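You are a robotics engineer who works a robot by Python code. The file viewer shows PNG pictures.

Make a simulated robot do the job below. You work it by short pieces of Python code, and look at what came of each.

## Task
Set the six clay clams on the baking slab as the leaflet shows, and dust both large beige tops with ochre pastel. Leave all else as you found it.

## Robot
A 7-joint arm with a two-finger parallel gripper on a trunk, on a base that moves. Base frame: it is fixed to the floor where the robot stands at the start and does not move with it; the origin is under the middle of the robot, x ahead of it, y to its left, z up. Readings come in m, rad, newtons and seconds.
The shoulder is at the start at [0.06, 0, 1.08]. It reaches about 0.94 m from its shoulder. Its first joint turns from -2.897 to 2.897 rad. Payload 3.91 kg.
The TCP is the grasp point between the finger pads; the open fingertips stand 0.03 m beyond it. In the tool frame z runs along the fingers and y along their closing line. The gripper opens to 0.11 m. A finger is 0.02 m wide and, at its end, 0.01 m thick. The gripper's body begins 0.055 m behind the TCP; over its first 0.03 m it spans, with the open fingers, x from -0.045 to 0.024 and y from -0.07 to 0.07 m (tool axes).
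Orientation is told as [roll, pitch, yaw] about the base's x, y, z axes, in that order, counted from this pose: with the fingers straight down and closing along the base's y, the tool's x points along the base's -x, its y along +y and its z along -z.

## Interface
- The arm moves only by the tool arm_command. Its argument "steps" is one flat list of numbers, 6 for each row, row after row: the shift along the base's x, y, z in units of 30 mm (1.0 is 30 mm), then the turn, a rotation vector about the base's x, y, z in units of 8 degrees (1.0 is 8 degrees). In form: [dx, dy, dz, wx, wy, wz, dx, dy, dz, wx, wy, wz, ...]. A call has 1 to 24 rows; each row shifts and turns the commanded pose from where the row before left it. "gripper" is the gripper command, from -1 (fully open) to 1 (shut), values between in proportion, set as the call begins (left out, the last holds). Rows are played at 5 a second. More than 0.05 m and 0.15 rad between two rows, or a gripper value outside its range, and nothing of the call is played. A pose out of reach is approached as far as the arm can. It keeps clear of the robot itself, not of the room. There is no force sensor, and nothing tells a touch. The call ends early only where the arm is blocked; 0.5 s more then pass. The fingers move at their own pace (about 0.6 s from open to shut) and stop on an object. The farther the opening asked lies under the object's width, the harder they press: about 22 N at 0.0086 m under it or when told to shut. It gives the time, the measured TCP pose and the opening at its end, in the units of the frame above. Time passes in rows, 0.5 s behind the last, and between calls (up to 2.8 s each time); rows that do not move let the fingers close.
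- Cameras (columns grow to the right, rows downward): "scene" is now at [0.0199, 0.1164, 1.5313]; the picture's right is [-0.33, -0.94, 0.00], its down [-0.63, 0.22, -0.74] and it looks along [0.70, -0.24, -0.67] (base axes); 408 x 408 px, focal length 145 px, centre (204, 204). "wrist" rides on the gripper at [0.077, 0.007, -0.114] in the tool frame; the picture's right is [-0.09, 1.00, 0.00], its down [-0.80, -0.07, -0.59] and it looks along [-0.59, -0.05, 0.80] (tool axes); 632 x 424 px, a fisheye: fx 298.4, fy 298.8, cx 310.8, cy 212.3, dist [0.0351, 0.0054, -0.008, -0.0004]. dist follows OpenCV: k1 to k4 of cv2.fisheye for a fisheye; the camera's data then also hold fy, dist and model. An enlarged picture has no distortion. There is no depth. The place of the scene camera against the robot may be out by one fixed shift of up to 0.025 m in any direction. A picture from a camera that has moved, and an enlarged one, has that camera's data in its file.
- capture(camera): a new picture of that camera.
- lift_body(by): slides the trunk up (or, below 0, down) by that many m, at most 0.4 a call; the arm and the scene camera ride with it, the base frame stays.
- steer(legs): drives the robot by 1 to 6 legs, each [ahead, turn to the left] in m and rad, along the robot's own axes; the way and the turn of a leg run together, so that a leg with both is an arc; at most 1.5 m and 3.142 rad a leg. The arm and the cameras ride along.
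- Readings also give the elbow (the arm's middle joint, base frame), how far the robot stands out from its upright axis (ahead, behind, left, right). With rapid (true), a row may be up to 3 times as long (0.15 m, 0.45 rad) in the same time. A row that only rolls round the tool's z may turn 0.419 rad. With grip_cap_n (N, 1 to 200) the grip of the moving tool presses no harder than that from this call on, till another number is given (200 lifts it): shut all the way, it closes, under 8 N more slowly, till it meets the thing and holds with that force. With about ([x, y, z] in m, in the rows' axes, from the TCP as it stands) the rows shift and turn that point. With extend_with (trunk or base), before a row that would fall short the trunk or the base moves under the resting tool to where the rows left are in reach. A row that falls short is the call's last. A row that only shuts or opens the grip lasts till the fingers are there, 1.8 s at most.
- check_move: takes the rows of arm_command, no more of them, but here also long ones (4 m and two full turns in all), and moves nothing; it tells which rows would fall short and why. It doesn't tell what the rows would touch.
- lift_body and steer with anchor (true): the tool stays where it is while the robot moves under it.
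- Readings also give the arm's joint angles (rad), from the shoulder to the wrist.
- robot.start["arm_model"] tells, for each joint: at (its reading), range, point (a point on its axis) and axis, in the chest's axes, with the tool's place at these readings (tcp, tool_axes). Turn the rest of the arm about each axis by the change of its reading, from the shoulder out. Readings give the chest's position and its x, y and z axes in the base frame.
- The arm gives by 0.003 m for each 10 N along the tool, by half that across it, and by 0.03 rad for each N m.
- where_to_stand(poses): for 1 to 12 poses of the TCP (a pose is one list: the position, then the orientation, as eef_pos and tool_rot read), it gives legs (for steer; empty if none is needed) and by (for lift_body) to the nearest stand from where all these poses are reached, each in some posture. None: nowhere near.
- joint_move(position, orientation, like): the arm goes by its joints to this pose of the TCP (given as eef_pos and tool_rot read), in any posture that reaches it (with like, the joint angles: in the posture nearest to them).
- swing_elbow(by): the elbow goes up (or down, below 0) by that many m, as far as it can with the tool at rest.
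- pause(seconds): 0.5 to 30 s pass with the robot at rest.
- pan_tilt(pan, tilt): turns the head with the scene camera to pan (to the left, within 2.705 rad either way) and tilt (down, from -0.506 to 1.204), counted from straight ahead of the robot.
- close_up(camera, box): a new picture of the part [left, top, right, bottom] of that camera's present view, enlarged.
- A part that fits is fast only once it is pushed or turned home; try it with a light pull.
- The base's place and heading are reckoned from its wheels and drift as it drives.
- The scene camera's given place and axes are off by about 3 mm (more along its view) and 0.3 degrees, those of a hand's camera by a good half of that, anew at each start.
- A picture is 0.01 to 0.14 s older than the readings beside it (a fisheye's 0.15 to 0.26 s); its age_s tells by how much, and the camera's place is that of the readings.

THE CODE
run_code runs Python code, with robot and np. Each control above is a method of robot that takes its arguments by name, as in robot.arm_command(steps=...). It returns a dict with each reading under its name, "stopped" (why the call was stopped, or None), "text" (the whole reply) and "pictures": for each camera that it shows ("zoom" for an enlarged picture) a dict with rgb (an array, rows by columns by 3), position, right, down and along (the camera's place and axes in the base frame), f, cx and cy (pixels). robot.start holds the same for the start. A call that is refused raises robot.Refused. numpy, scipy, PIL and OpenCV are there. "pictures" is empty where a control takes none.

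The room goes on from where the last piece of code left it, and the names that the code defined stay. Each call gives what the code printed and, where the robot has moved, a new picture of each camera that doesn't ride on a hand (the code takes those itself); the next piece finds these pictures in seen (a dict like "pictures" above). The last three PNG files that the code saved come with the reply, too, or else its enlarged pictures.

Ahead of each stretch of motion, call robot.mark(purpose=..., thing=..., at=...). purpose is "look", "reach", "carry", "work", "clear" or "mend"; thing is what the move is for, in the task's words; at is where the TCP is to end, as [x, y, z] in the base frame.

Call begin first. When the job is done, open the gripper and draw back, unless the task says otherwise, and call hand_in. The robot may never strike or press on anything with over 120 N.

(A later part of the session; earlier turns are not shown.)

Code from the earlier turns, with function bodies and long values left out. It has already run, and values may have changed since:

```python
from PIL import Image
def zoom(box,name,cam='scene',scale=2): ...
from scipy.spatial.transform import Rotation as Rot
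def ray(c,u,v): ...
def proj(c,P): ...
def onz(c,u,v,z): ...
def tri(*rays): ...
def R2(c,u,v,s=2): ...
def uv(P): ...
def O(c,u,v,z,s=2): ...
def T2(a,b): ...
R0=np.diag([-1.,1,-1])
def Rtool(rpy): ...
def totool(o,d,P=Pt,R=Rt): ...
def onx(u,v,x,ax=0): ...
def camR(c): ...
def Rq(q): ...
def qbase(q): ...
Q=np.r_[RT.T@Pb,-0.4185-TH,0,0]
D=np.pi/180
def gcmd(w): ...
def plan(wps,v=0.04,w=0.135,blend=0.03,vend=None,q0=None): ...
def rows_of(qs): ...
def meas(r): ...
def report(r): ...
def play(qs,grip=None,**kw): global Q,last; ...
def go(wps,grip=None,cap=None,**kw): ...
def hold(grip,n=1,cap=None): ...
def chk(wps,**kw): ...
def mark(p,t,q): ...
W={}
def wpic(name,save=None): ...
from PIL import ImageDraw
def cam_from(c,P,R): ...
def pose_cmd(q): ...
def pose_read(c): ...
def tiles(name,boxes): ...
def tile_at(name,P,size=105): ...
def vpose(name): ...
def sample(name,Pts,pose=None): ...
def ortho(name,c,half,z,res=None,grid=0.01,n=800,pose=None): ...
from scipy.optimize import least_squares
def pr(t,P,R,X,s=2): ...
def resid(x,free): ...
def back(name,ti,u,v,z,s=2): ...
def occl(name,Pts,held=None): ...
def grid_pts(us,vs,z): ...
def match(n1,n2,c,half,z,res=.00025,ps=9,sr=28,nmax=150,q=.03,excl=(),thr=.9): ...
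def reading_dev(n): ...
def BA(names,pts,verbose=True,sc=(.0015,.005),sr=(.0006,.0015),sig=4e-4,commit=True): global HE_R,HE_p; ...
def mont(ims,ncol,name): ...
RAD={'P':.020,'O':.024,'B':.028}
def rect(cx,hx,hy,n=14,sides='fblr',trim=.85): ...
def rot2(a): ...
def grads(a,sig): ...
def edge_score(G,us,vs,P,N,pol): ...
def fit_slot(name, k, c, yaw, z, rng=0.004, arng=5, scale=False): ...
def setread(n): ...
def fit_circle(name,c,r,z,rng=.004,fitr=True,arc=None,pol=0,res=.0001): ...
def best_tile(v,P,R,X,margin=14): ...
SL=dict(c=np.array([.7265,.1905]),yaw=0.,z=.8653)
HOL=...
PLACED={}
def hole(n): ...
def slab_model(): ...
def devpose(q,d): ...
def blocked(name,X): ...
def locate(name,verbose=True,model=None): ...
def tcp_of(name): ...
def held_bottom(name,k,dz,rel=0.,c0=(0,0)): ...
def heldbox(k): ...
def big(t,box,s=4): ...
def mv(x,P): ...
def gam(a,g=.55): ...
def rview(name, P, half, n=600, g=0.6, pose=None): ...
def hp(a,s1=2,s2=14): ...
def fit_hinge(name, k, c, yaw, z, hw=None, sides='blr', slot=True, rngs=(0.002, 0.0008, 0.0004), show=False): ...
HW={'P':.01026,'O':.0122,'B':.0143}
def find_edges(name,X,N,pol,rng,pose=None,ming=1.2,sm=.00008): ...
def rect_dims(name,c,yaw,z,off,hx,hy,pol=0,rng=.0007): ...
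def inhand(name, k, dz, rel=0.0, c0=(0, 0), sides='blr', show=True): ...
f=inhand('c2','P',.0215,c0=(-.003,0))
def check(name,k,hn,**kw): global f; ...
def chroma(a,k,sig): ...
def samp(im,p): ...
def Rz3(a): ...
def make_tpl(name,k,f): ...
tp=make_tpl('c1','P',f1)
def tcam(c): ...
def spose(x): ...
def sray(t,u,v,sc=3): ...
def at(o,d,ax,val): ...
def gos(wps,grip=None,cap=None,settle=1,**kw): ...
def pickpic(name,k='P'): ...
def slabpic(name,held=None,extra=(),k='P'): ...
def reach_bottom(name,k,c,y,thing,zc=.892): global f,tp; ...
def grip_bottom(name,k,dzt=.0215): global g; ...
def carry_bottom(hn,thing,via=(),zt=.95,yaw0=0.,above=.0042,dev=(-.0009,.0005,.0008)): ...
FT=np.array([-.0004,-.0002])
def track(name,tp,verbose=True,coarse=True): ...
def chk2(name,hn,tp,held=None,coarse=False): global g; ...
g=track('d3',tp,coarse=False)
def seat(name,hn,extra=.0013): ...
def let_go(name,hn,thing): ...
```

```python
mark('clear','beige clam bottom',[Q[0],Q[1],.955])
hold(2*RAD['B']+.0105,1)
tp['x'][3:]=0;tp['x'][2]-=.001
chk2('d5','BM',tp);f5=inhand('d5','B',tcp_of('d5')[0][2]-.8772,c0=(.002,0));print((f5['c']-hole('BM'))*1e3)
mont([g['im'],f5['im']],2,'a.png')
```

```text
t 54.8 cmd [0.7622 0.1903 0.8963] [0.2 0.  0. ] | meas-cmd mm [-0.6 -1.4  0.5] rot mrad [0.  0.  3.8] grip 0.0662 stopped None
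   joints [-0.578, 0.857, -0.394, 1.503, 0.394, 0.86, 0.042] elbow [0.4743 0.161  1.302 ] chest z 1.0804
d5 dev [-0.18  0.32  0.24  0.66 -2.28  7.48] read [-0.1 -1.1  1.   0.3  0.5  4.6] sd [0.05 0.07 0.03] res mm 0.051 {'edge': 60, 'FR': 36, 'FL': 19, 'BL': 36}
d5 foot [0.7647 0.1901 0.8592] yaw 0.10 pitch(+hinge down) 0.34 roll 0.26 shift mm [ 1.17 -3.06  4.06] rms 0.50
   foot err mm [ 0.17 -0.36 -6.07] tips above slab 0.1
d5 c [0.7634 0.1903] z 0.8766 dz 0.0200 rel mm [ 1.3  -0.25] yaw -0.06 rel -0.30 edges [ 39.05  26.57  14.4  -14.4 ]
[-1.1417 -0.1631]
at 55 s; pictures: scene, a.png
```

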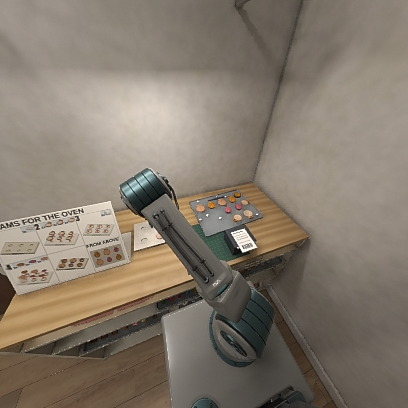

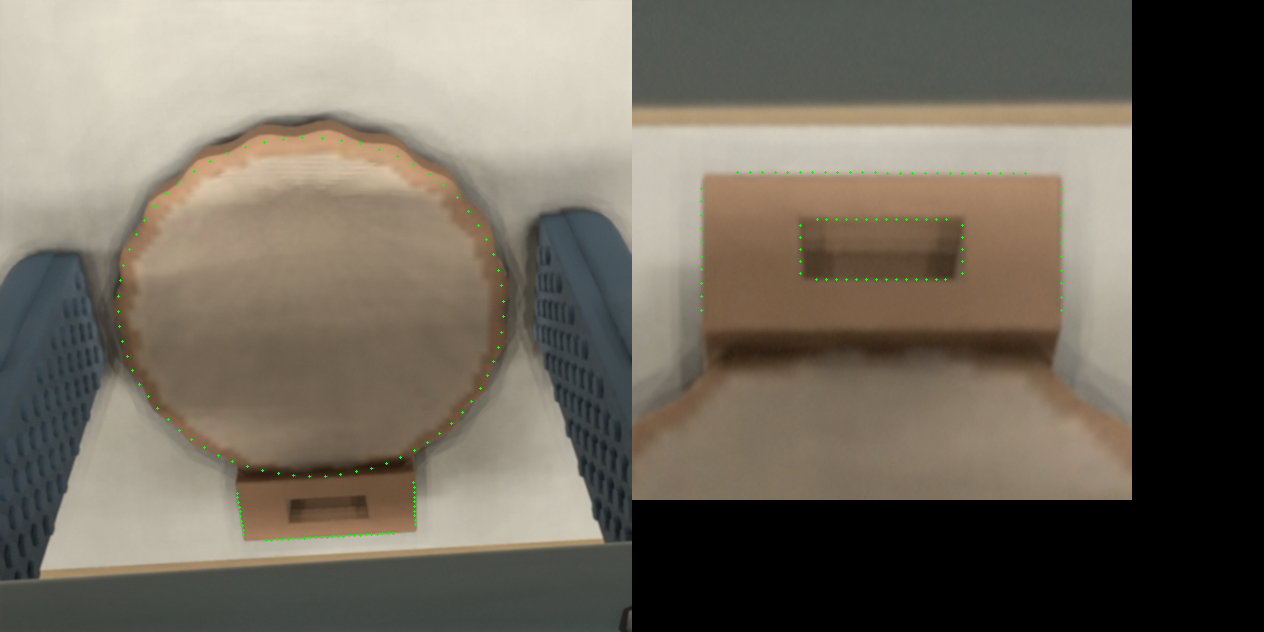

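```python
PLACED['BM']=dict(c=f5['c'].copy(),yaw=0.,z=.8772,skip=True)
def reach_bottom(name,k,c,y,thing,zc=.892):
    global f,tp
    mark('reach',thing,[c[0],c[1],zc])
    qs=plan([[Q[0],Q[1],.955,Q[3]],[c[0],c[1],.955,y],[c[0],c[1],zc,y]],blend=.03);qs+=[qs[-1]]*2
    play(qs[:5],None) if False else None
    play(qs,max(2*RAD[k]+.0125,0))
    pickpic(name,k);f=inhand(name,k,zc-.871);tp=make_tpl(name,k,f)
    mont([Image.fromarray(W[name]['tiles'][0]['rgb']),f['im']],2,'a.png')
reach_bottom('e1','O',(.7745,-.3785),-88*D,'orange clam bottom',zc=.892)
```

```text
t 59.2 cmd [ 0.7745 -0.3785  0.892 ] [-88.   0.   0.] | meas-cmd mm [-0.1 -0.6  0.1] rot mrad [ 4.  -0.9  0.9] grip 0.0603 stopped None
   joints [0.305, 1.183, -0.709, 0.958, 0.705, 1.206, 0.627] elbow [ 0.548  -0.1333  1.1957] chest z 1.079
e1 c [ 0.7732 -0.3792] z 0.8713 dz 0.0215 rel mm [-0.12 -1.3 ] yaw -88.37 rel -0.37 edges [ 35.05  22.6   12.41 -12.39]
at 59 s; pictures: scene, a.png
```

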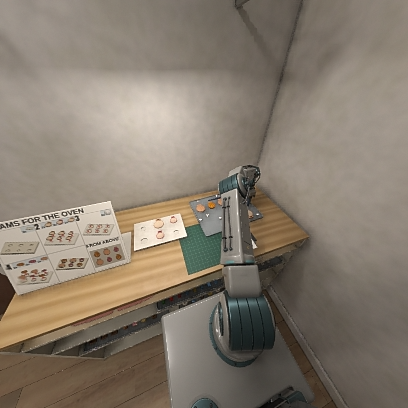

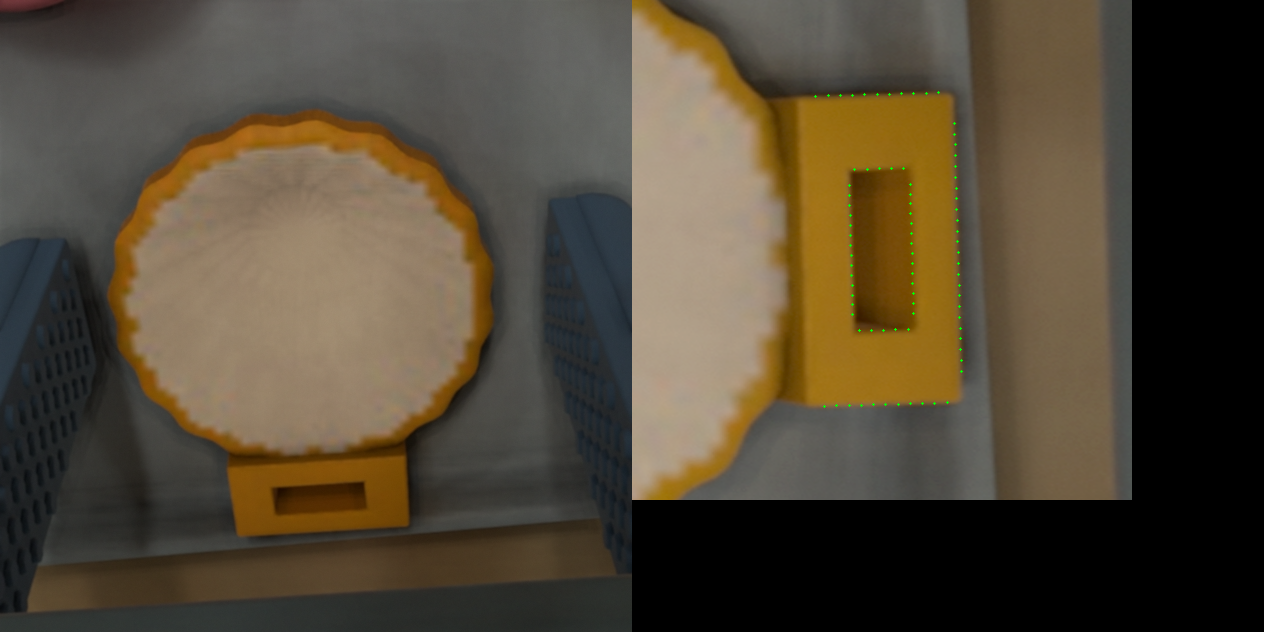

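```python
def grip_bottom(name,k,dzt=.0215):
    global g
    q=Q.copy();rel=f['rel'].copy();rel[0]=rel[0] if abs(rel[0])>.003 else 0
    dz_=f['dz']-dzt
    tp['x']=np.r_[0,-rel[1],0,0,0,0]
    if abs(rel[1])>.0015 or abs(dz_)>.001 or rel[0]:
        q[:2]+=rot2(Q[3])@rel;q[2]-=dz_;gos([q],v=.006,settle=0)
        tp['x']=np.r_[-rel,dz_,0,0,0]
    hold(0,1,cap=13)
    pickpic(name,k);g=track(name,tp);print('   in hand: foot',(g['foot_t']*1e3).round(2),'dz %.4f'%(g['foot_t'][2]-.016));g['im'].save('b.png')
grip_bottom('e2','O')
FT=np.array([0,-.0002])
carry_bottom('BL','orange clam bottom',via=[[.765,.17,.95,0]],dev=(0,.0003,.0005))
chk2('e3','BL',tp)
Image.fromarray(W['e3']['rgb']).resize((1264,848),Image.LANCZOS).save('b.png')
zoom([95,185,175,265],'c.png',scale=2);
```

```text
t 59.9 cmd [ 0.7745 -0.3785  0.892 ] [-88.   0.   0.] | meas-cmd mm [ 0.3 -0.6 -0.3] rot mrad [ 4.  -0.9  0.9] grip 0.0494 stopped None
   joints [0.305, 1.185, -0.707, 0.956, 0.705, 1.206, 0.627] elbow [ 0.548  -0.1333  1.1957] chest z 1.079
e2 foot [ 0.7753 -0.3796  0.8553] yaw -88.55 pitch(+hinge down) 0.26 roll 2.76 shift mm [0.52 1.28 0.31] rms 0.07
   in hand: foot [-0.5   0.47 37.19] dz 0.0212
t 64.5 cmd [0.764  0.2745 0.9062] [0.6 0.  0. ] | meas-cmd mm [-1.9 -0.1  1. ] rot mrad [-1.  -2.   2.9] grip 0.0494 stopped None
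   joints [-0.691, 0.915, -0.405, 1.347, 0.393, 0.958, 0.192] elbow [0.4647 0.1966 1.2845] chest z 1.0789
e3 dev [-1.35  1.14  0.35 -0.03 -2.14  6.46] read [-1.9 -0.6  1.  -0.7 -1.   4.2] sd [0.08 0.09 0.17] res mm 0.037 {'edge': 43, 'FR': 32, 'FL': 18}
e3 foot [0.7633 0.2761 0.8692] yaw 0.35 pitch(+hinge down) -0.05 roll 2.64 shift mm [0.63 1.22 0.13] rms 0.17
   foot err mm [-1.16  0.57  3.87] tips above slab 10.0
at 65 s; pictures: scene, a.png, b.png, c.png
```

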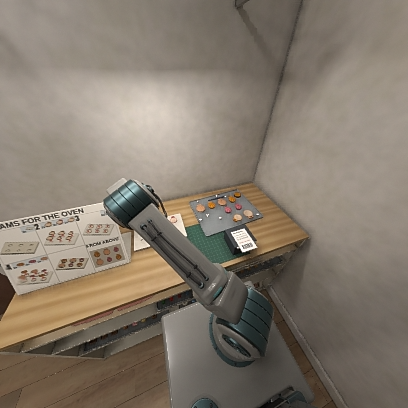

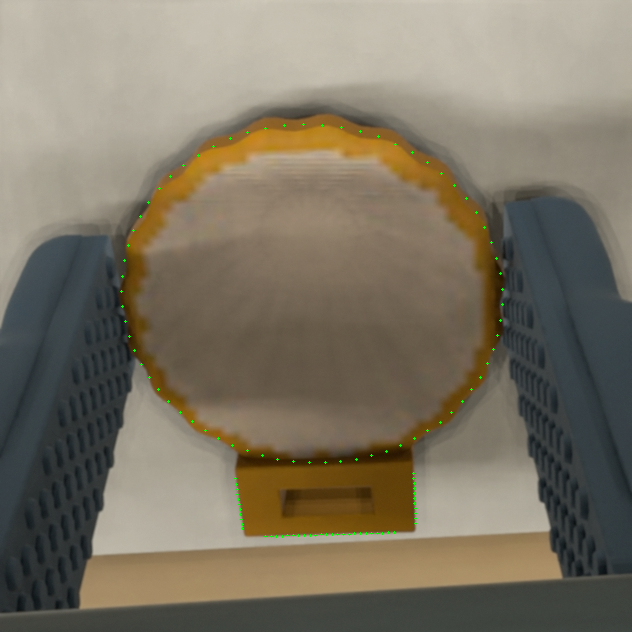

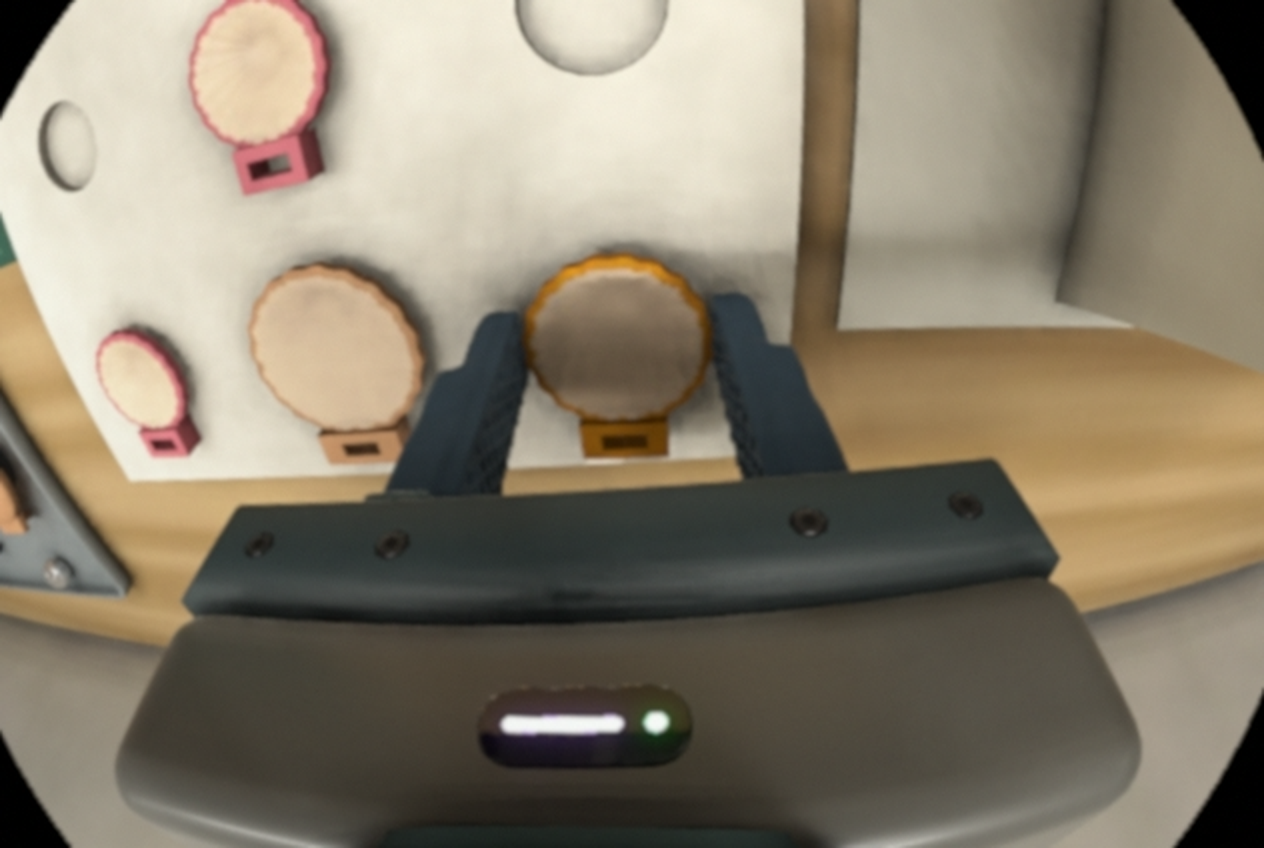

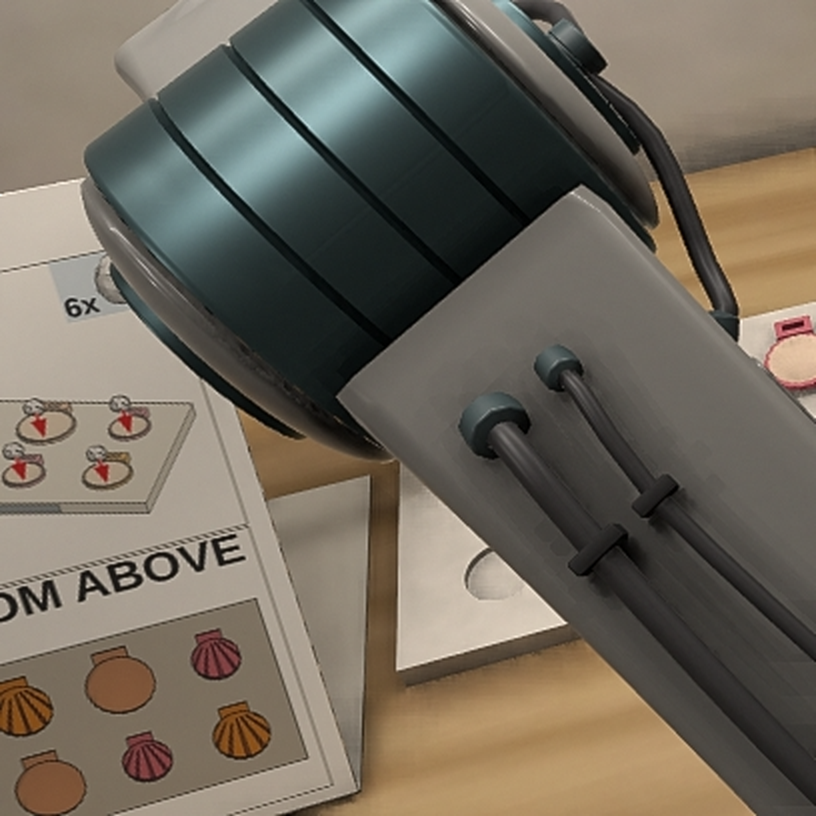

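```python
def slot_at(name,k,c,yaw,z,sides='',show=False):
    f=fit_slot(name,k,c,yaw,z,rng=.002);f=fit_hinge(name,k,f['c'],f['yaw'],z,sides=sides or 'b',rngs=(.0008,.0005),show=show);return f
ims=[]
for hn,fr in(('BR','b12'),('FM','c15'),('BM','d5')):
    k=HOL[hn][2];tile_at('e3',np.r_[hole(hn)+[RAD[k]+.005,0],.877],70);res=[]
    for z in(.8752,.8772):
        a=slot_at('e3',k,hole(hn),0,z,show=True);b=slot_at(fr,k,hole(hn),0,z,sides='blr');res.append(np.r_[a['slot'],b['slot']])
    ims.append(a['im']);r0,r1=res;d0=r0[1]-r0[3];d1=r1[1]-r1[3];t=d0/(d0-d1);r=r0+(r1-r0)*t
    print(hn,'z %.4f'%(.8752+.002*t),'slot-hole side',(r[:2]-hole(hn))*1e3,'front',(r[2:]-hole(hn))*1e3,'yaw',a['yaw']/D,b['yaw']/D)
    z=.8752+.002*t;print('   dims',rect_dims(fr,r[2:]-[RAD[k]+.005,0],b['yaw'],z,RAD[k]+.005,.0062,HW[k]).round(2))
mont(ims,3,'a.png')
```

```text
BR z 0.8763 slot-hole side [25.6181 -0.8695] front [25.5844 -0.8695] yaw -0.3595343597130381 -0.5785734852724269
   dims [ 31.07  18.62  10.66 -10.23]
FM z 0.8763 slot-hole side [25.8419  0.3264] front [25.8375  0.3264] yaw 0.0316254921813955 -0.05262649582790009
   dims [ 31.    18.52  10.44 -10.47]
BM z 0.8763 slot-hole side [32.1506 -0.1593] front [32.1198 -0.1593] yaw -0.3227915178095666 -0.040119913959388735
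   dims [ 39.06  26.54  14.4  -14.46]
at 65 s; pictures: a.png
```

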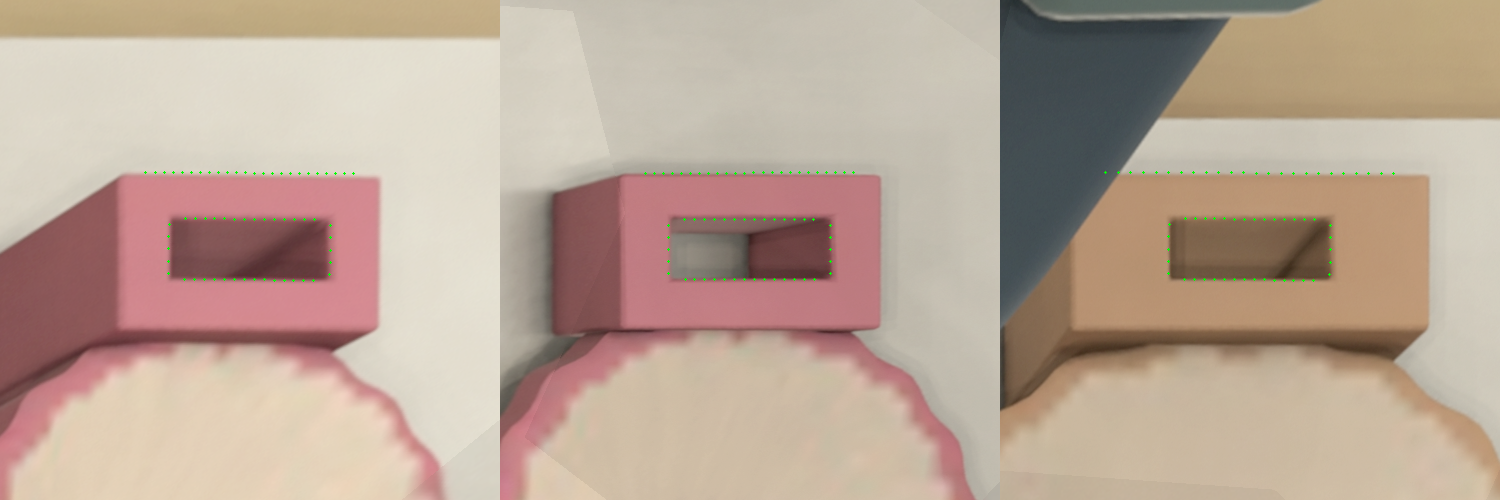

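```python
ZH=.8763;HW.update(P=.01045,O=.01243,B=.01443)
for hn,s_ in(('BR',(25.6,-.87)),('FM',(25.84,.33)),('BM',(32.13,-.16))):
    PLACED[hn].update(c=hole(hn)+np.array(s_)*1e-3-[RAD[HOL[hn][2]]+.005,0],z=ZH,yaw={'BR':-.45*D,'FM':0.,'BM':-.15*D}[hn],skip=False)
FT=np.array([-.0002,-.0001])
def seat(name,hn,extra=.0010):
    e=g['err'];q=Q.copy();q[:2]+=FT-e[:2];q[2]-=min(.001,max(0,e[2]-.0025));q2=q.copy();q2[2]=Q[2]-e[2]-.005-extra
    gos([q,q2],v=.0022,blend=.0003,settle=1)
    chk2(name,hn,tp)
seat('e4','BL')
```

```text
t 66.2 cmd [0.765  0.2739 0.8963] [0.6 0.  0. ] | meas-cmd mm [-1.2 -0.2  2.8] rot mrad [2.  1.  4.9] grip 0.0494 stopped None
   joints [-0.684, 0.93, -0.4, 1.337, 0.394, 0.955, 0.188] elbow [0.4702 0.1985 1.2815] chest z 1.0793
e4 dev [-1.69  1.17  4.08  1.58 -0.14  7.35] read [-1.5 -0.2  3.7  1.4  1.8  5.5] sd [0.07 0.06 0.12] res mm 0.048 {'sBR': 17, 'edge': 38, 'FL': 16, 'sFM': 28, 'FR': 24}
e4 foot [0.7654 0.2755 0.8632] yaw 0.28 pitch(+hinge down) -9.66 roll 2.88 shift mm [0.26 1.22 0.14] rms 0.20
   foot err mm [ 0.87  0.02 -2.1 ] tips above slab 3.9
at 66 s; pictures: scene, a.png
```

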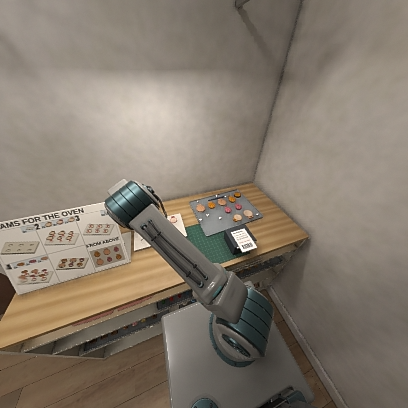

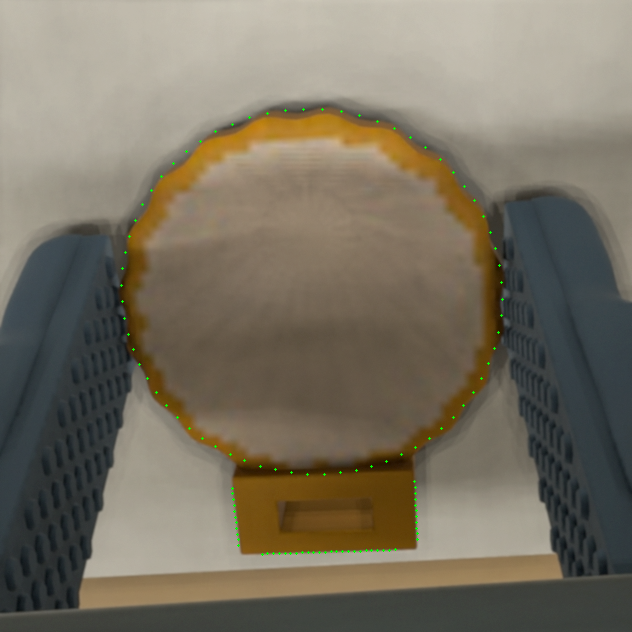

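```python
mark('mend','orange clam bottom',[Q[0]-.002,Q[1],.899])
q=Q.copy();q[2]+=.003;q[0]-=.0008;q2=q.copy();q2[0]-=.0012
gos([q,q2],v=.003,blend=.0004,settle=0)
hold(2*RAD['O']+.0105,1)
tp['x']=np.array([.003,.001,-.002,0,0,0]);chk2('e5','BL',tp,coarse=True)
f5=slot_at('e5','O',hole('BL'),0,ZH,sides='blr',show=True);print((f5['c']-hole('BL'))*1e3,f5['yaw']/D,rect_dims('e5',f5['c'],f5['yaw'],ZH,.029,.0062,HW['O']))
mont([g['im'],f5['im']],2,'a.png')
```

```text
t 67.2 cmd [0.763  0.2739 0.8993] [0.6 0.  0. ] | meas-cmd mm [ 0.4 -0.5 -0. ] rot mrad [ 1.  -2.   4.9] grip 0.0494 stopped None
   joints [-0.688, 0.923, -0.4, 1.346, 0.393, 0.948, 0.188] elbow [0.4671 0.1953 1.2787] chest z 1.0792
t 67.7 cmd [0.763  0.2739 0.8993] [0.6 0.  0. ] | meas-cmd mm [ 0.5 -0.6 -0.1] rot mrad [ 2.  -2.   2.9] grip 0.0583 stopped None
   joints [-0.686, 0.925, -0.4, 1.346, 0.393, 0.948, 0.188] elbow [0.4654 0.1963 1.2797] chest z 1.0793
e5 dev [ 0.12  0.73  1.09  2.13 -2.92  6.81] read [ 0.7 -0.5  0.7  1.9 -1.1  4.4] sd [0.07 0.07 0.12] res mm 0.054 {'sBR': 17, 'edge': 36, 'FL': 16, 'sFM': 28, 'FR': 25}
e5 foot [0.7647 0.2753 0.8612] yaw 0.30 pitch(+hinge down) 0.09 roll -0.08 shift mm [ 1.58  1.97 -1.68] rms 0.16
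   foot err mm [ 0.22 -0.22 -4.07] tips above slab 3.9
[ 0.8898 -0.2772] 0.3418866066404047 [ 35.0754  22.6201  12.4368 -12.4258]
at 68 s; pictures: scene, a.png
```

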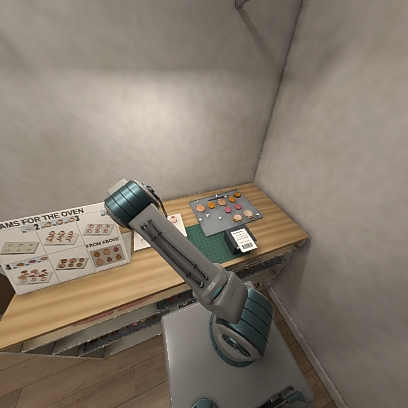

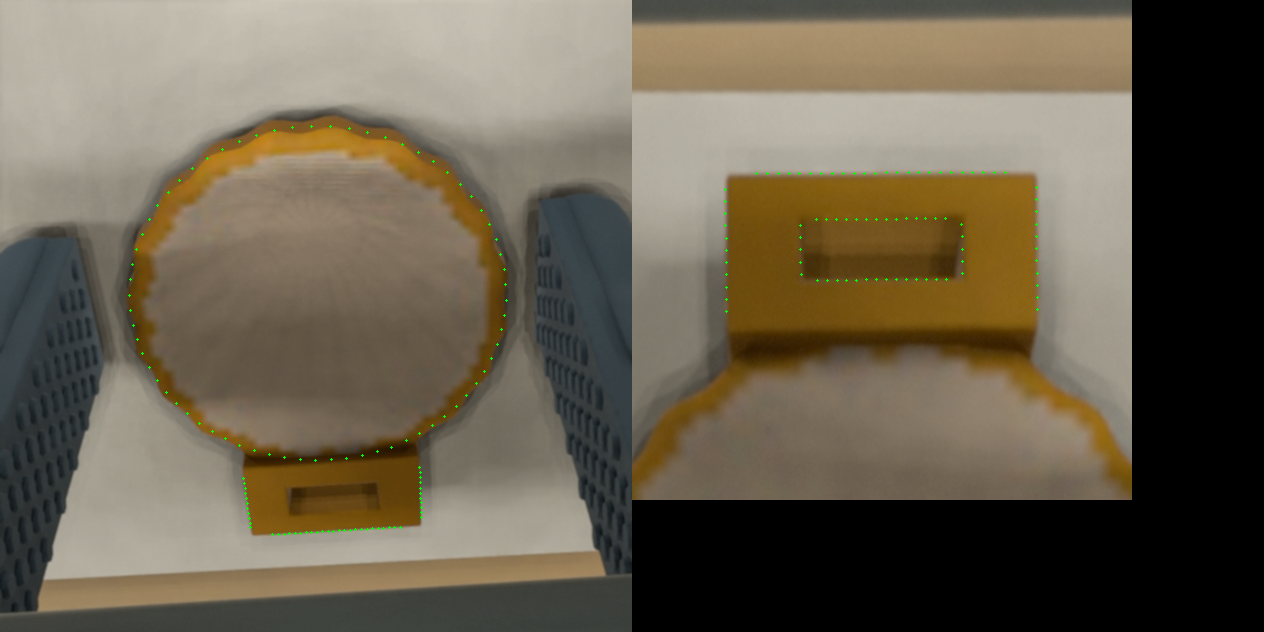

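```python
PLACED['BL']=dict(c=f5['c'].copy(),yaw=f5['yaw'],z=ZH,skip=False)
def rescale(name,g,k):
    C=vpose(name)[0];P,N=rect(RAD[k]+.005,.0062,HW[k],n=30,sides='lr',trim=.75)
    X=g['o']+np.c_[P,0*P[:,0]]@g['R'].T;NN=np.c_[N,0*P[:,0]]@g['R'].T
    _,ok,o=find_edges(name,X,NN,np.zeros(len(P)),.0006,ming=.4)
    hw=HW[k]+(np.median(o[ok&(N[:,1]>0)])+np.median(o[ok&(N[:,1]<0)]))/2
    s=g['o']+g['R']@[RAD[k]+.005,0,0];d=(s-C)*(HW[k]/hw-1)
    g['o']=g['o']+d;g['foot']=g['foot']+d;return d
def chk2(name,hn,tp,held=None,coarse=False):
    global g
    slabpic(name,held or heldbox(tp['k']),k=tp['k']);locate(name);g=track(name,tp,coarse=coarse);d=rescale(name,g,tp['k']);g['err']=g['foot']-np.r_[hole(hn),SL['z']]
    print('   rescale',(d*1e3).round(2),'foot err mm',(g['err']*1e3).round(2),'tips above slab %.1f'%((tcp_of(name)[0][2]-.0312-SL['z'])*1e3));g['im'].save('a.png');return g
tp['x']=np.array([.0006,.0012,.0001,.046,0,0]);g=track('e3',tp,coarse=False);print(rescale('e3',g,'O')*1e3,(g['foot']-np.r_[hole('BL'),SL['z']])*1e3)
c=(.6680,-.2697);y=117.8*D
mark('reach','second orange clam bottom',[c[0],c[1],.892])
qs=plan([[Q[0],Q[1],.955,Q[3]],[.755,.19,.955,5*D],[c[0],c[1],.955,y],[c[0],c[1],.8915,y]],blend=.03);qs+=[qs[-1]]*2
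play(qs,2*RAD['O']+.0125)
pickpic('g1','O');f=inhand('g1','O',.0212);tp=make_tpl('g1','O',f)
mont([Image.fromarray(W['g1']['tiles'][0]['rgb']),f['im']],2,'a.png')
```

```text
e3 foot [0.7634 0.2761 0.8691] yaw 0.36 pitch(+hinge down) -0.09 roll 2.63 shift mm [0.65 1.22 0.09] rms 0.17
[ 0.6512 -0.0414 -0.8363] [-0.4844  0.529   2.994 ]
t 72.6 cmd [ 0.668  -0.2697  0.8915] [117.8   0.    0. ] | meas-cmd mm [0.5 0.5 0.8] rot mrad [-3.2  1.7  3. ] grip 0.0603 stopped None
   joints [0.552, 0.719, 0.024, 1.721, -0.03, 0.7, -2.567] elbow [ 0.4453 -0.1451  1.342 ] chest z 1.0796
g1 c [ 0.6666 -0.2705] z 0.8703 dz 0.0225 rel mm [0.18 1.71] yaw 117.41 rel -0.39 edges [ 34.92  22.79  12.44 -12.42]
at 73 s; pictures: scene, a.png
```

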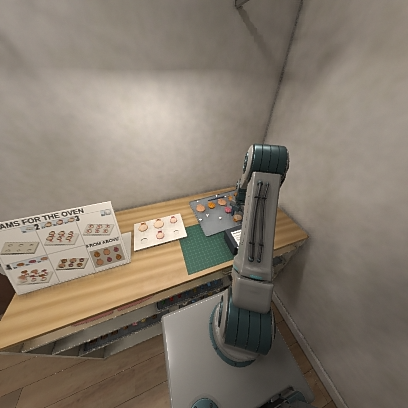

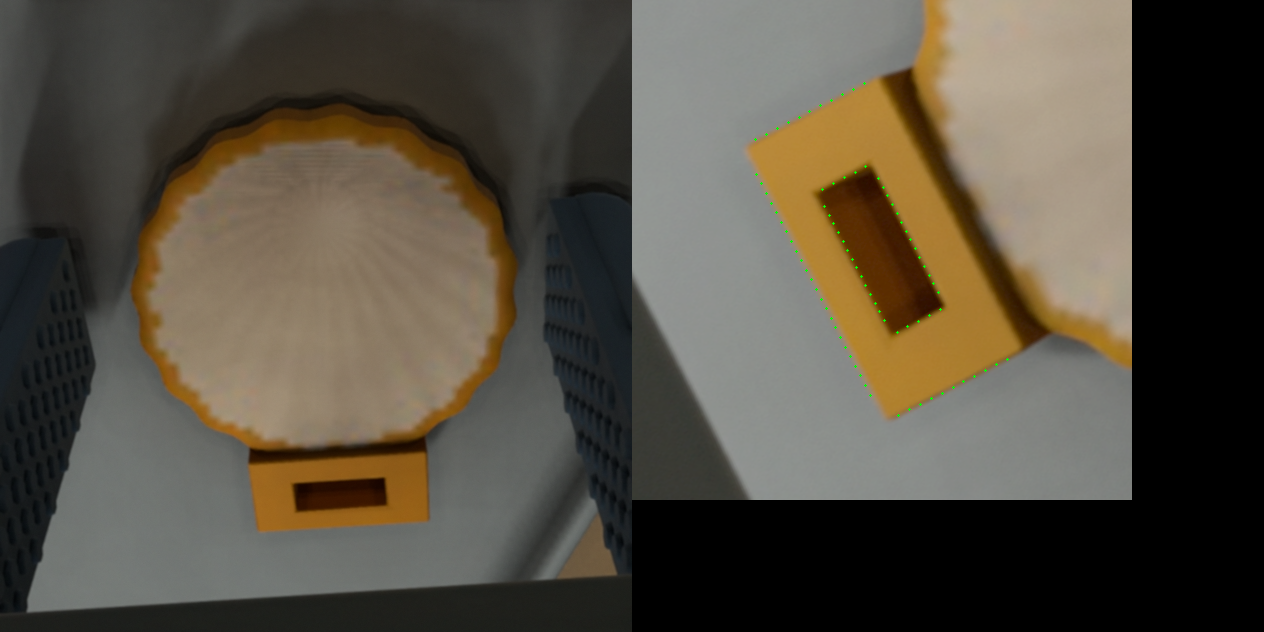

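```python
grip_bottom('g2','O',dzt=.022)
FT=np.array([-.0001,0.])
carry_bottom('FR','second orange clam bottom',dev=(-.0007,.0005,.0005),above=.003)
chk2('g3','FR',tp);
```

```text
t 73.2 cmd [ 0.6665 -0.2705  0.891 ] [117.8   0.    0. ] | meas-cmd mm [-0.2 -0.5  1.4] rot mrad [-3.2  1.7  3. ] grip 0.0603 stopped None
   joints [0.553, 0.719, 0.024, 1.724, -0.03, 0.698, -2.569] elbow [ 0.4496 -0.144   1.3424] chest z 1.0796
t 73.9 cmd [ 0.6665 -0.2705  0.891 ] [117.8   0.    0. ] | meas-cmd mm [-0.1 -0.4  1.1] rot mrad [-3.2  1.7  3. ] grip 0.0494 stopped None
   joints [0.555, 0.719, 0.024, 1.723, -0.03, 0.698, -2.571] elbow [ 0.4496 -0.144   1.3424] chest z 1.0796
g2 foot [ 0.667  -0.2705  0.8541] yaw 117.47 pitch(+hinge down) -0.07 roll -1.02 shift mm [ 0.2  -1.77  0.76] rms 0.07
   in hand: foot [-0.45 -0.31 37.73] dz 0.0217
t 78.3 cmd [0.6796 0.1053 0.9055] [0.6 0.  0. ] | meas-cmd mm [ 1.9 -2.5  0.7] rot mrad [ 5.  -3.9  3.2] grip 0.0493 stopped None
   joints [-0.527, 0.642, -0.414, 1.909, 0.403, 0.668, -0.143] elbow [0.437  0.1186 1.3634] chest z 1.0795
g3 dev [ 1.88 -2.14  0.84  1.89 -4.91  6.31] read [ 1.9 -3.2  0.6  3.  -3.   3.5] sd [0.06 0.07 0.11] res mm 0.038 {'edge': 91, 'FL': 36, 'sFM': 17}
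g3 foot [0.6822 0.103  0.8687] yaw 0.45 pitch(+hinge down) -0.25 roll -0.73 shift mm [ 0.23 -1.8   0.81] rms 0.20
   rescale [ 0.01 -0.   -0.01] foot err mm [ 2.67 -2.55  3.38] tips above slab 9.9
at 78 s; pictures: scene, b.png, a.png
```

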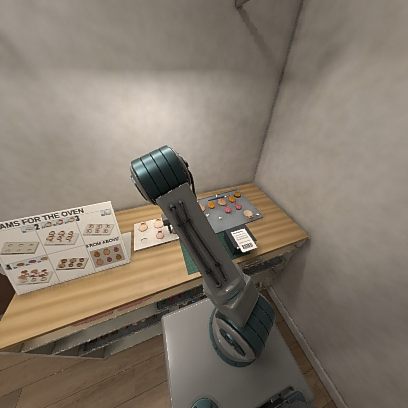

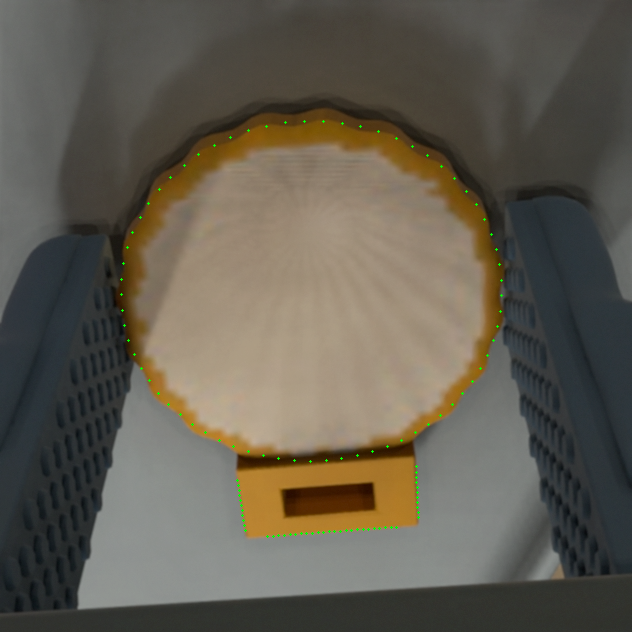

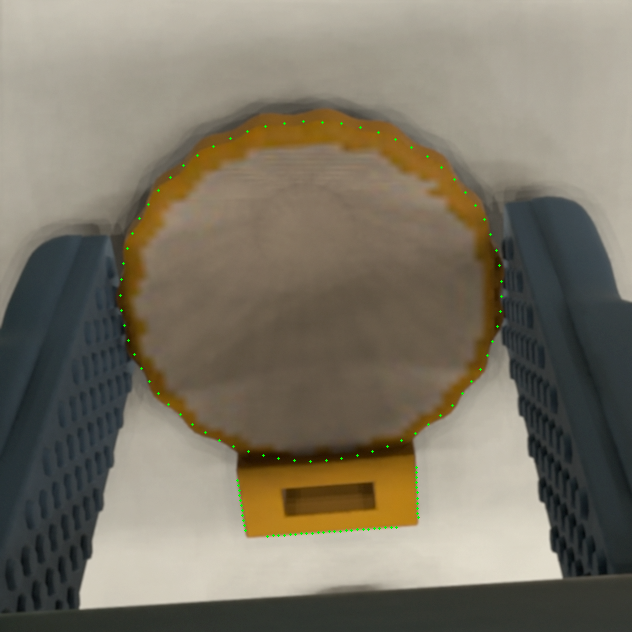

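```python
def nudge(name,hn,zt=.0013,gain=.8):
    e=g['err'];q=Q.copy();q[:2]+=gain*(FT-e[:2]);q[2]-=max(0,e[2]-zt)
    gos([q],v=.0025,settle=1);chk2(name,hn,tp)
nudge('g4','FR')
```

```text
t 79.3 cmd [0.6774 0.1073 0.9034] [0.6 0.  0. ] | meas-cmd mm [ 1.7 -3.5 -0.4] rot mrad [ 5.  -3.9  3.2] grip 0.0493 stopped None
   joints [-0.532, 0.642, -0.41, 1.918, 0.405, 0.658, -0.14] elbow [0.4377 0.118  1.3638] chest z 1.0794
g4 dev [ 1.44 -1.03  0.62  1.6  -5.71  7.84] read [ 1.4 -2.9 -0.5  3.1 -3.3  4.9] sd [0.06 0.07 0.11] res mm 0.038 {'edge': 92, 'FL': 36, 'sFM': 17}
g4 foot [0.6795 0.1061 0.8664] yaw 0.54 pitch(+hinge down) -0.30 roll -0.76 shift mm [ 0.22 -1.8   0.8 ] rms 0.20
   rescale [ 0.01 -0.   -0.01] foot err mm [0.03 0.6  1.07] tips above slab 7.6
at 79 s; pictures: scene, a.png
```

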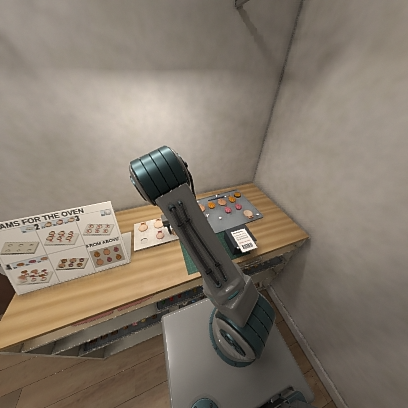

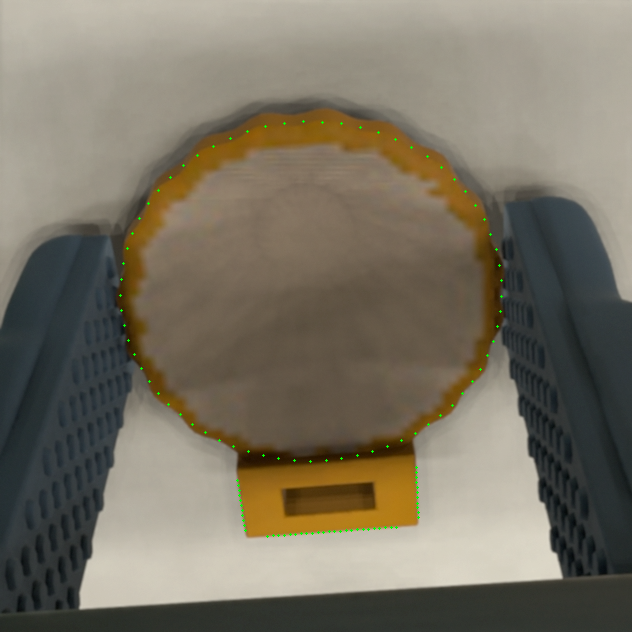

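```python
def seat(name,hn,extra=.0008):
    e=g['err'];q=Q.copy();q[:2]+=FT-e[:2];q2=q.copy();q2[2]=Q[2]-e[2]-.005-extra
    gos(([q] if np.abs(FT-e[:2]).max()>.0003 else [])+[q2],v=.002,blend=.0003,settle=1)
    chk2(name,hn,tp)
seat('g5','FR')
```

```text
t 80.6 cmd [0.6773 0.1068 0.8966] [0.6 0.  0. ] | meas-cmd mm [ 0.9 -2.6  1.4] rot mrad [ 5.  -2.9  3.2] grip 0.0493 stopped None
   joints [-0.527, 0.651, -0.403, 1.92, 0.41, 0.648, -0.143] elbow [0.4392 0.118  1.3598] chest z 1.0795
g5 dev [ 0.65 -0.32  1.85  1.35 -5.87  7.59] read [ 1.2 -2.6  0.9  2.8 -3.   3.7] sd [0.06 0.09 0.13] res mm 0.033 {'edge': 86, 'FL': 36, 'sFM': 1}
g5 foot [0.6786 0.1062 0.8607] yaw 0.53 pitch(+hinge down) -0.30 roll -0.73 shift mm [ 0.23 -1.8   0.81] rms 0.20
   rescale [-0.02  0.    0.02] foot err mm [-0.9   0.7  -4.53] tips above slab 1.9
at 81 s; pictures: scene, a.png
```

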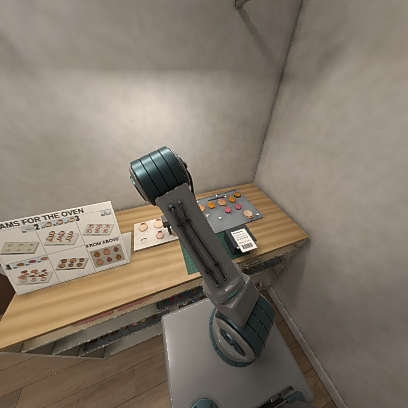

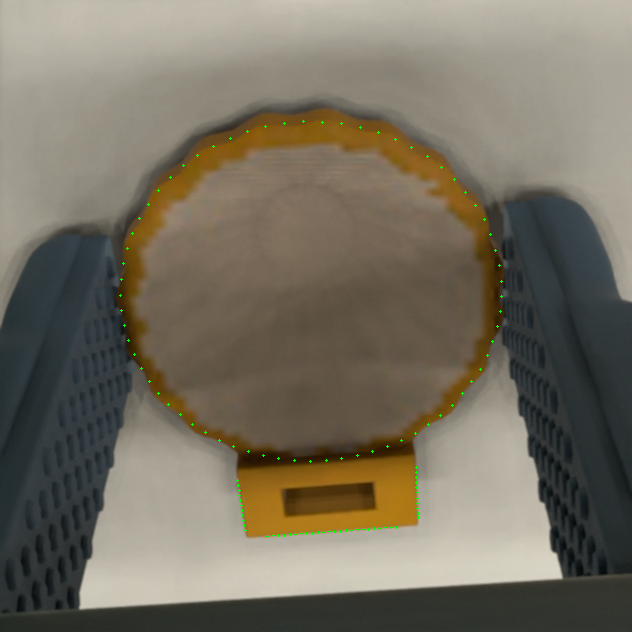

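```python
def let_go(name,hn,thing):
    mark('clear',thing,[Q[0],Q[1],.955]);k=HOL[hn][2]
    hold(2*RAD[k]+.0105,1)
    chk2(name,hn,tp);f5=slot_at(name,k,g['o'][:2],g['e'][0]*D,ZH,sides='blr')
    PLACED[hn]=dict(c=f5['c'].copy(),yaw=f5['yaw'],z=ZH,skip=False);print('seated',(f5['c']-hole(hn))*1e3,f5['yaw']/D)
    return abs(g['err'][2]+.005)<.001 and np.abs(g['e'][1:]).max()<1.2
if let_go('g6','FR','second orange clam bottom'):
    reach_bottom('h1','B',(.6772,-.3452),-181.1*D,'second beige clam bottom',zc=.8915)
```

```text
t 81.2 cmd [0.6773 0.1068 0.8966] [0.6 0.  0. ] | meas-cmd mm [ 1.6 -1.1 -1. ] rot mrad [ 5.  -2.9  3.2] grip 0.0581 stopped None
   joints [-0.527, 0.654, -0.403, 1.92, 0.412, 0.646, -0.143] elbow [0.4388 0.1215 1.3598] chest z 1.0794
g6 dev [ 0.67 -0.07  0.48  2.02 -4.37  7.94] read [ 1.3 -1.3  0.   3.4 -1.7  4.8] sd [0.06 0.09 0.14] res mm 0.036 {'edge': 86, 'FL': 36}
g6 foot [0.6786 0.1062 0.8605] yaw 0.59 pitch(+hinge down) 0.06 roll 0.38 shift mm [ 0.31 -2.33  1.96] rms 0.20
   rescale [-0.04  0.    0.05] foot err mm [-0.93  0.65 -4.73] tips above slab 0.6
seated [-0.8327  0.6023] 0.5010554985345307
t 87.5 cmd [ 0.6772 -0.3452  0.8915] [-181.1    0.     0. ] | meas-cmd mm [ 1.1 -3.1 -0.3] rot mrad [ 2.  -0.   2.6] grip 0.0681 stopped None
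   joints [0.051, 1.11, -1.016, 1.501, 1.012, 1.117, 1.876] elbow [ 0.5534 -0.0489  1.2337] chest z 1.0808
h1 c [ 0.6746 -0.3488] z 0.8699 dz 0.0221 rel mm [3.65 1.  ] yaw -181.49 rel -0.39 edges [ 39.09  26.42  14.43 -14.43]
at 88 s; pictures: scene, a.png
```

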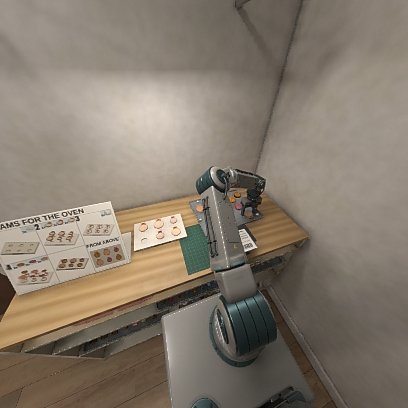

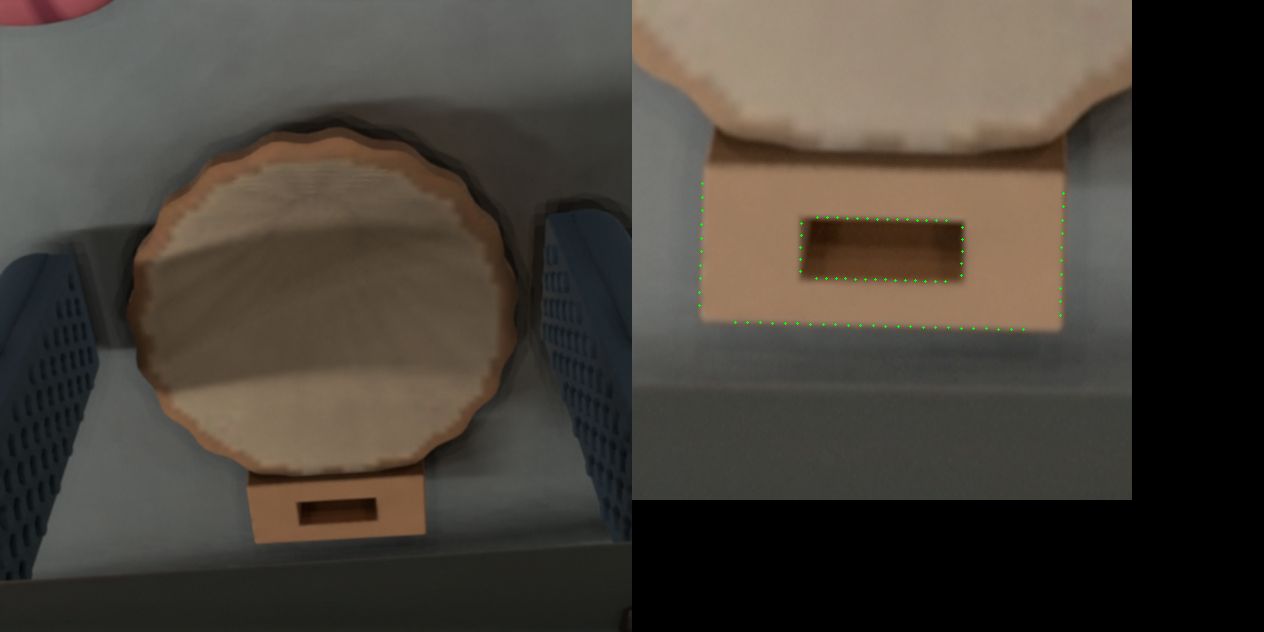

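```python
for P in([.755,-.24,.87],[.755,-.315,.87],[.75,-.27,.86]): tile_at('h1',P,110)
tile_at('h1',[.651,-.40,.865],80);tile_at('h1',[.70,-.17,.865],80)
grip_bottom('h2','B',dzt=.0226)
carry_bottom('FL','second beige clam bottom',via=[[.68,.17,.95,0]],dev=(-.0003,.0002,.0012),above=.003)
chk2('h3','FL',tp)
zoom([95,185,175,265],'c.png',scale=2);
```

```text
t 88.2 cmd [ 0.6735 -0.3461  0.892 ] [-181.1    0.     0. ] | meas-cmd mm [ 2.6 -1.1 -0.4] rot mrad [ 2.  -2.   2.6] grip 0.0681 stopped None
   joints [0.049, 1.105, -1.016, 1.51, 1.012, 1.114, 1.869] elbow [ 0.5558 -0.0491  1.2314] chest z 1.0807
t 88.9 cmd [ 0.6735 -0.3461  0.892 ] [-181.1    0.     0. ] | meas-cmd mm [ 2.4 -1.1 -0.6] rot mrad [ 2.  -2.   2.6] grip 0.0572 stopped None
   joints [0.049, 1.105, -1.016, 1.511, 1.011, 1.112, 1.869] elbow [ 0.5558 -0.0491  1.2314] chest z 1.0807
h2 foot [ 0.6751 -0.3472  0.854 ] yaw 178.67 pitch(+hinge down) 0.32 roll -0.21 shift mm [-3.13 -1.43 -0.16] rms 0.44
   in hand: foot [-0.48 -0.38 38.27] dz 0.0223
t 95.9 cmd [0.6792 0.2757 0.9054] [0.4 0.  0. ] | meas-cmd mm [ 1.  -2.7 -0.3] rot mrad [ 2.  -1.  -1.3] grip 0.0571 stopped None
   joints [-0.817, 0.761, -0.422, 1.676, 0.408, 0.791, 0.206] elbow [0.4155 0.2011 1.3292] chest z 1.0799
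h3 dev [ 0.12 -0.15  0.6   0.58 -3.79  1.94] read [ 0.8 -2.4 -0.1  0.5 -1.7 -1.1] sd [0.06 0.09 0.16] res mm 0.033 {'edge': 86, 'sFR': 16, 'sFM': 4}
h3 foot [0.68   0.2752 0.8677] yaw 0.17 pitch(+hinge down) 0.21 roll -0.03 shift mm [-3.1  -1.4  -0.19] rms 0.43
   rescale [-0.73  0.05  0.91] foot err mm [-0.27 -0.24  3.28] tips above slab 9.5
at 96 s; pictures: scene, b.png, a.png, c.png
```

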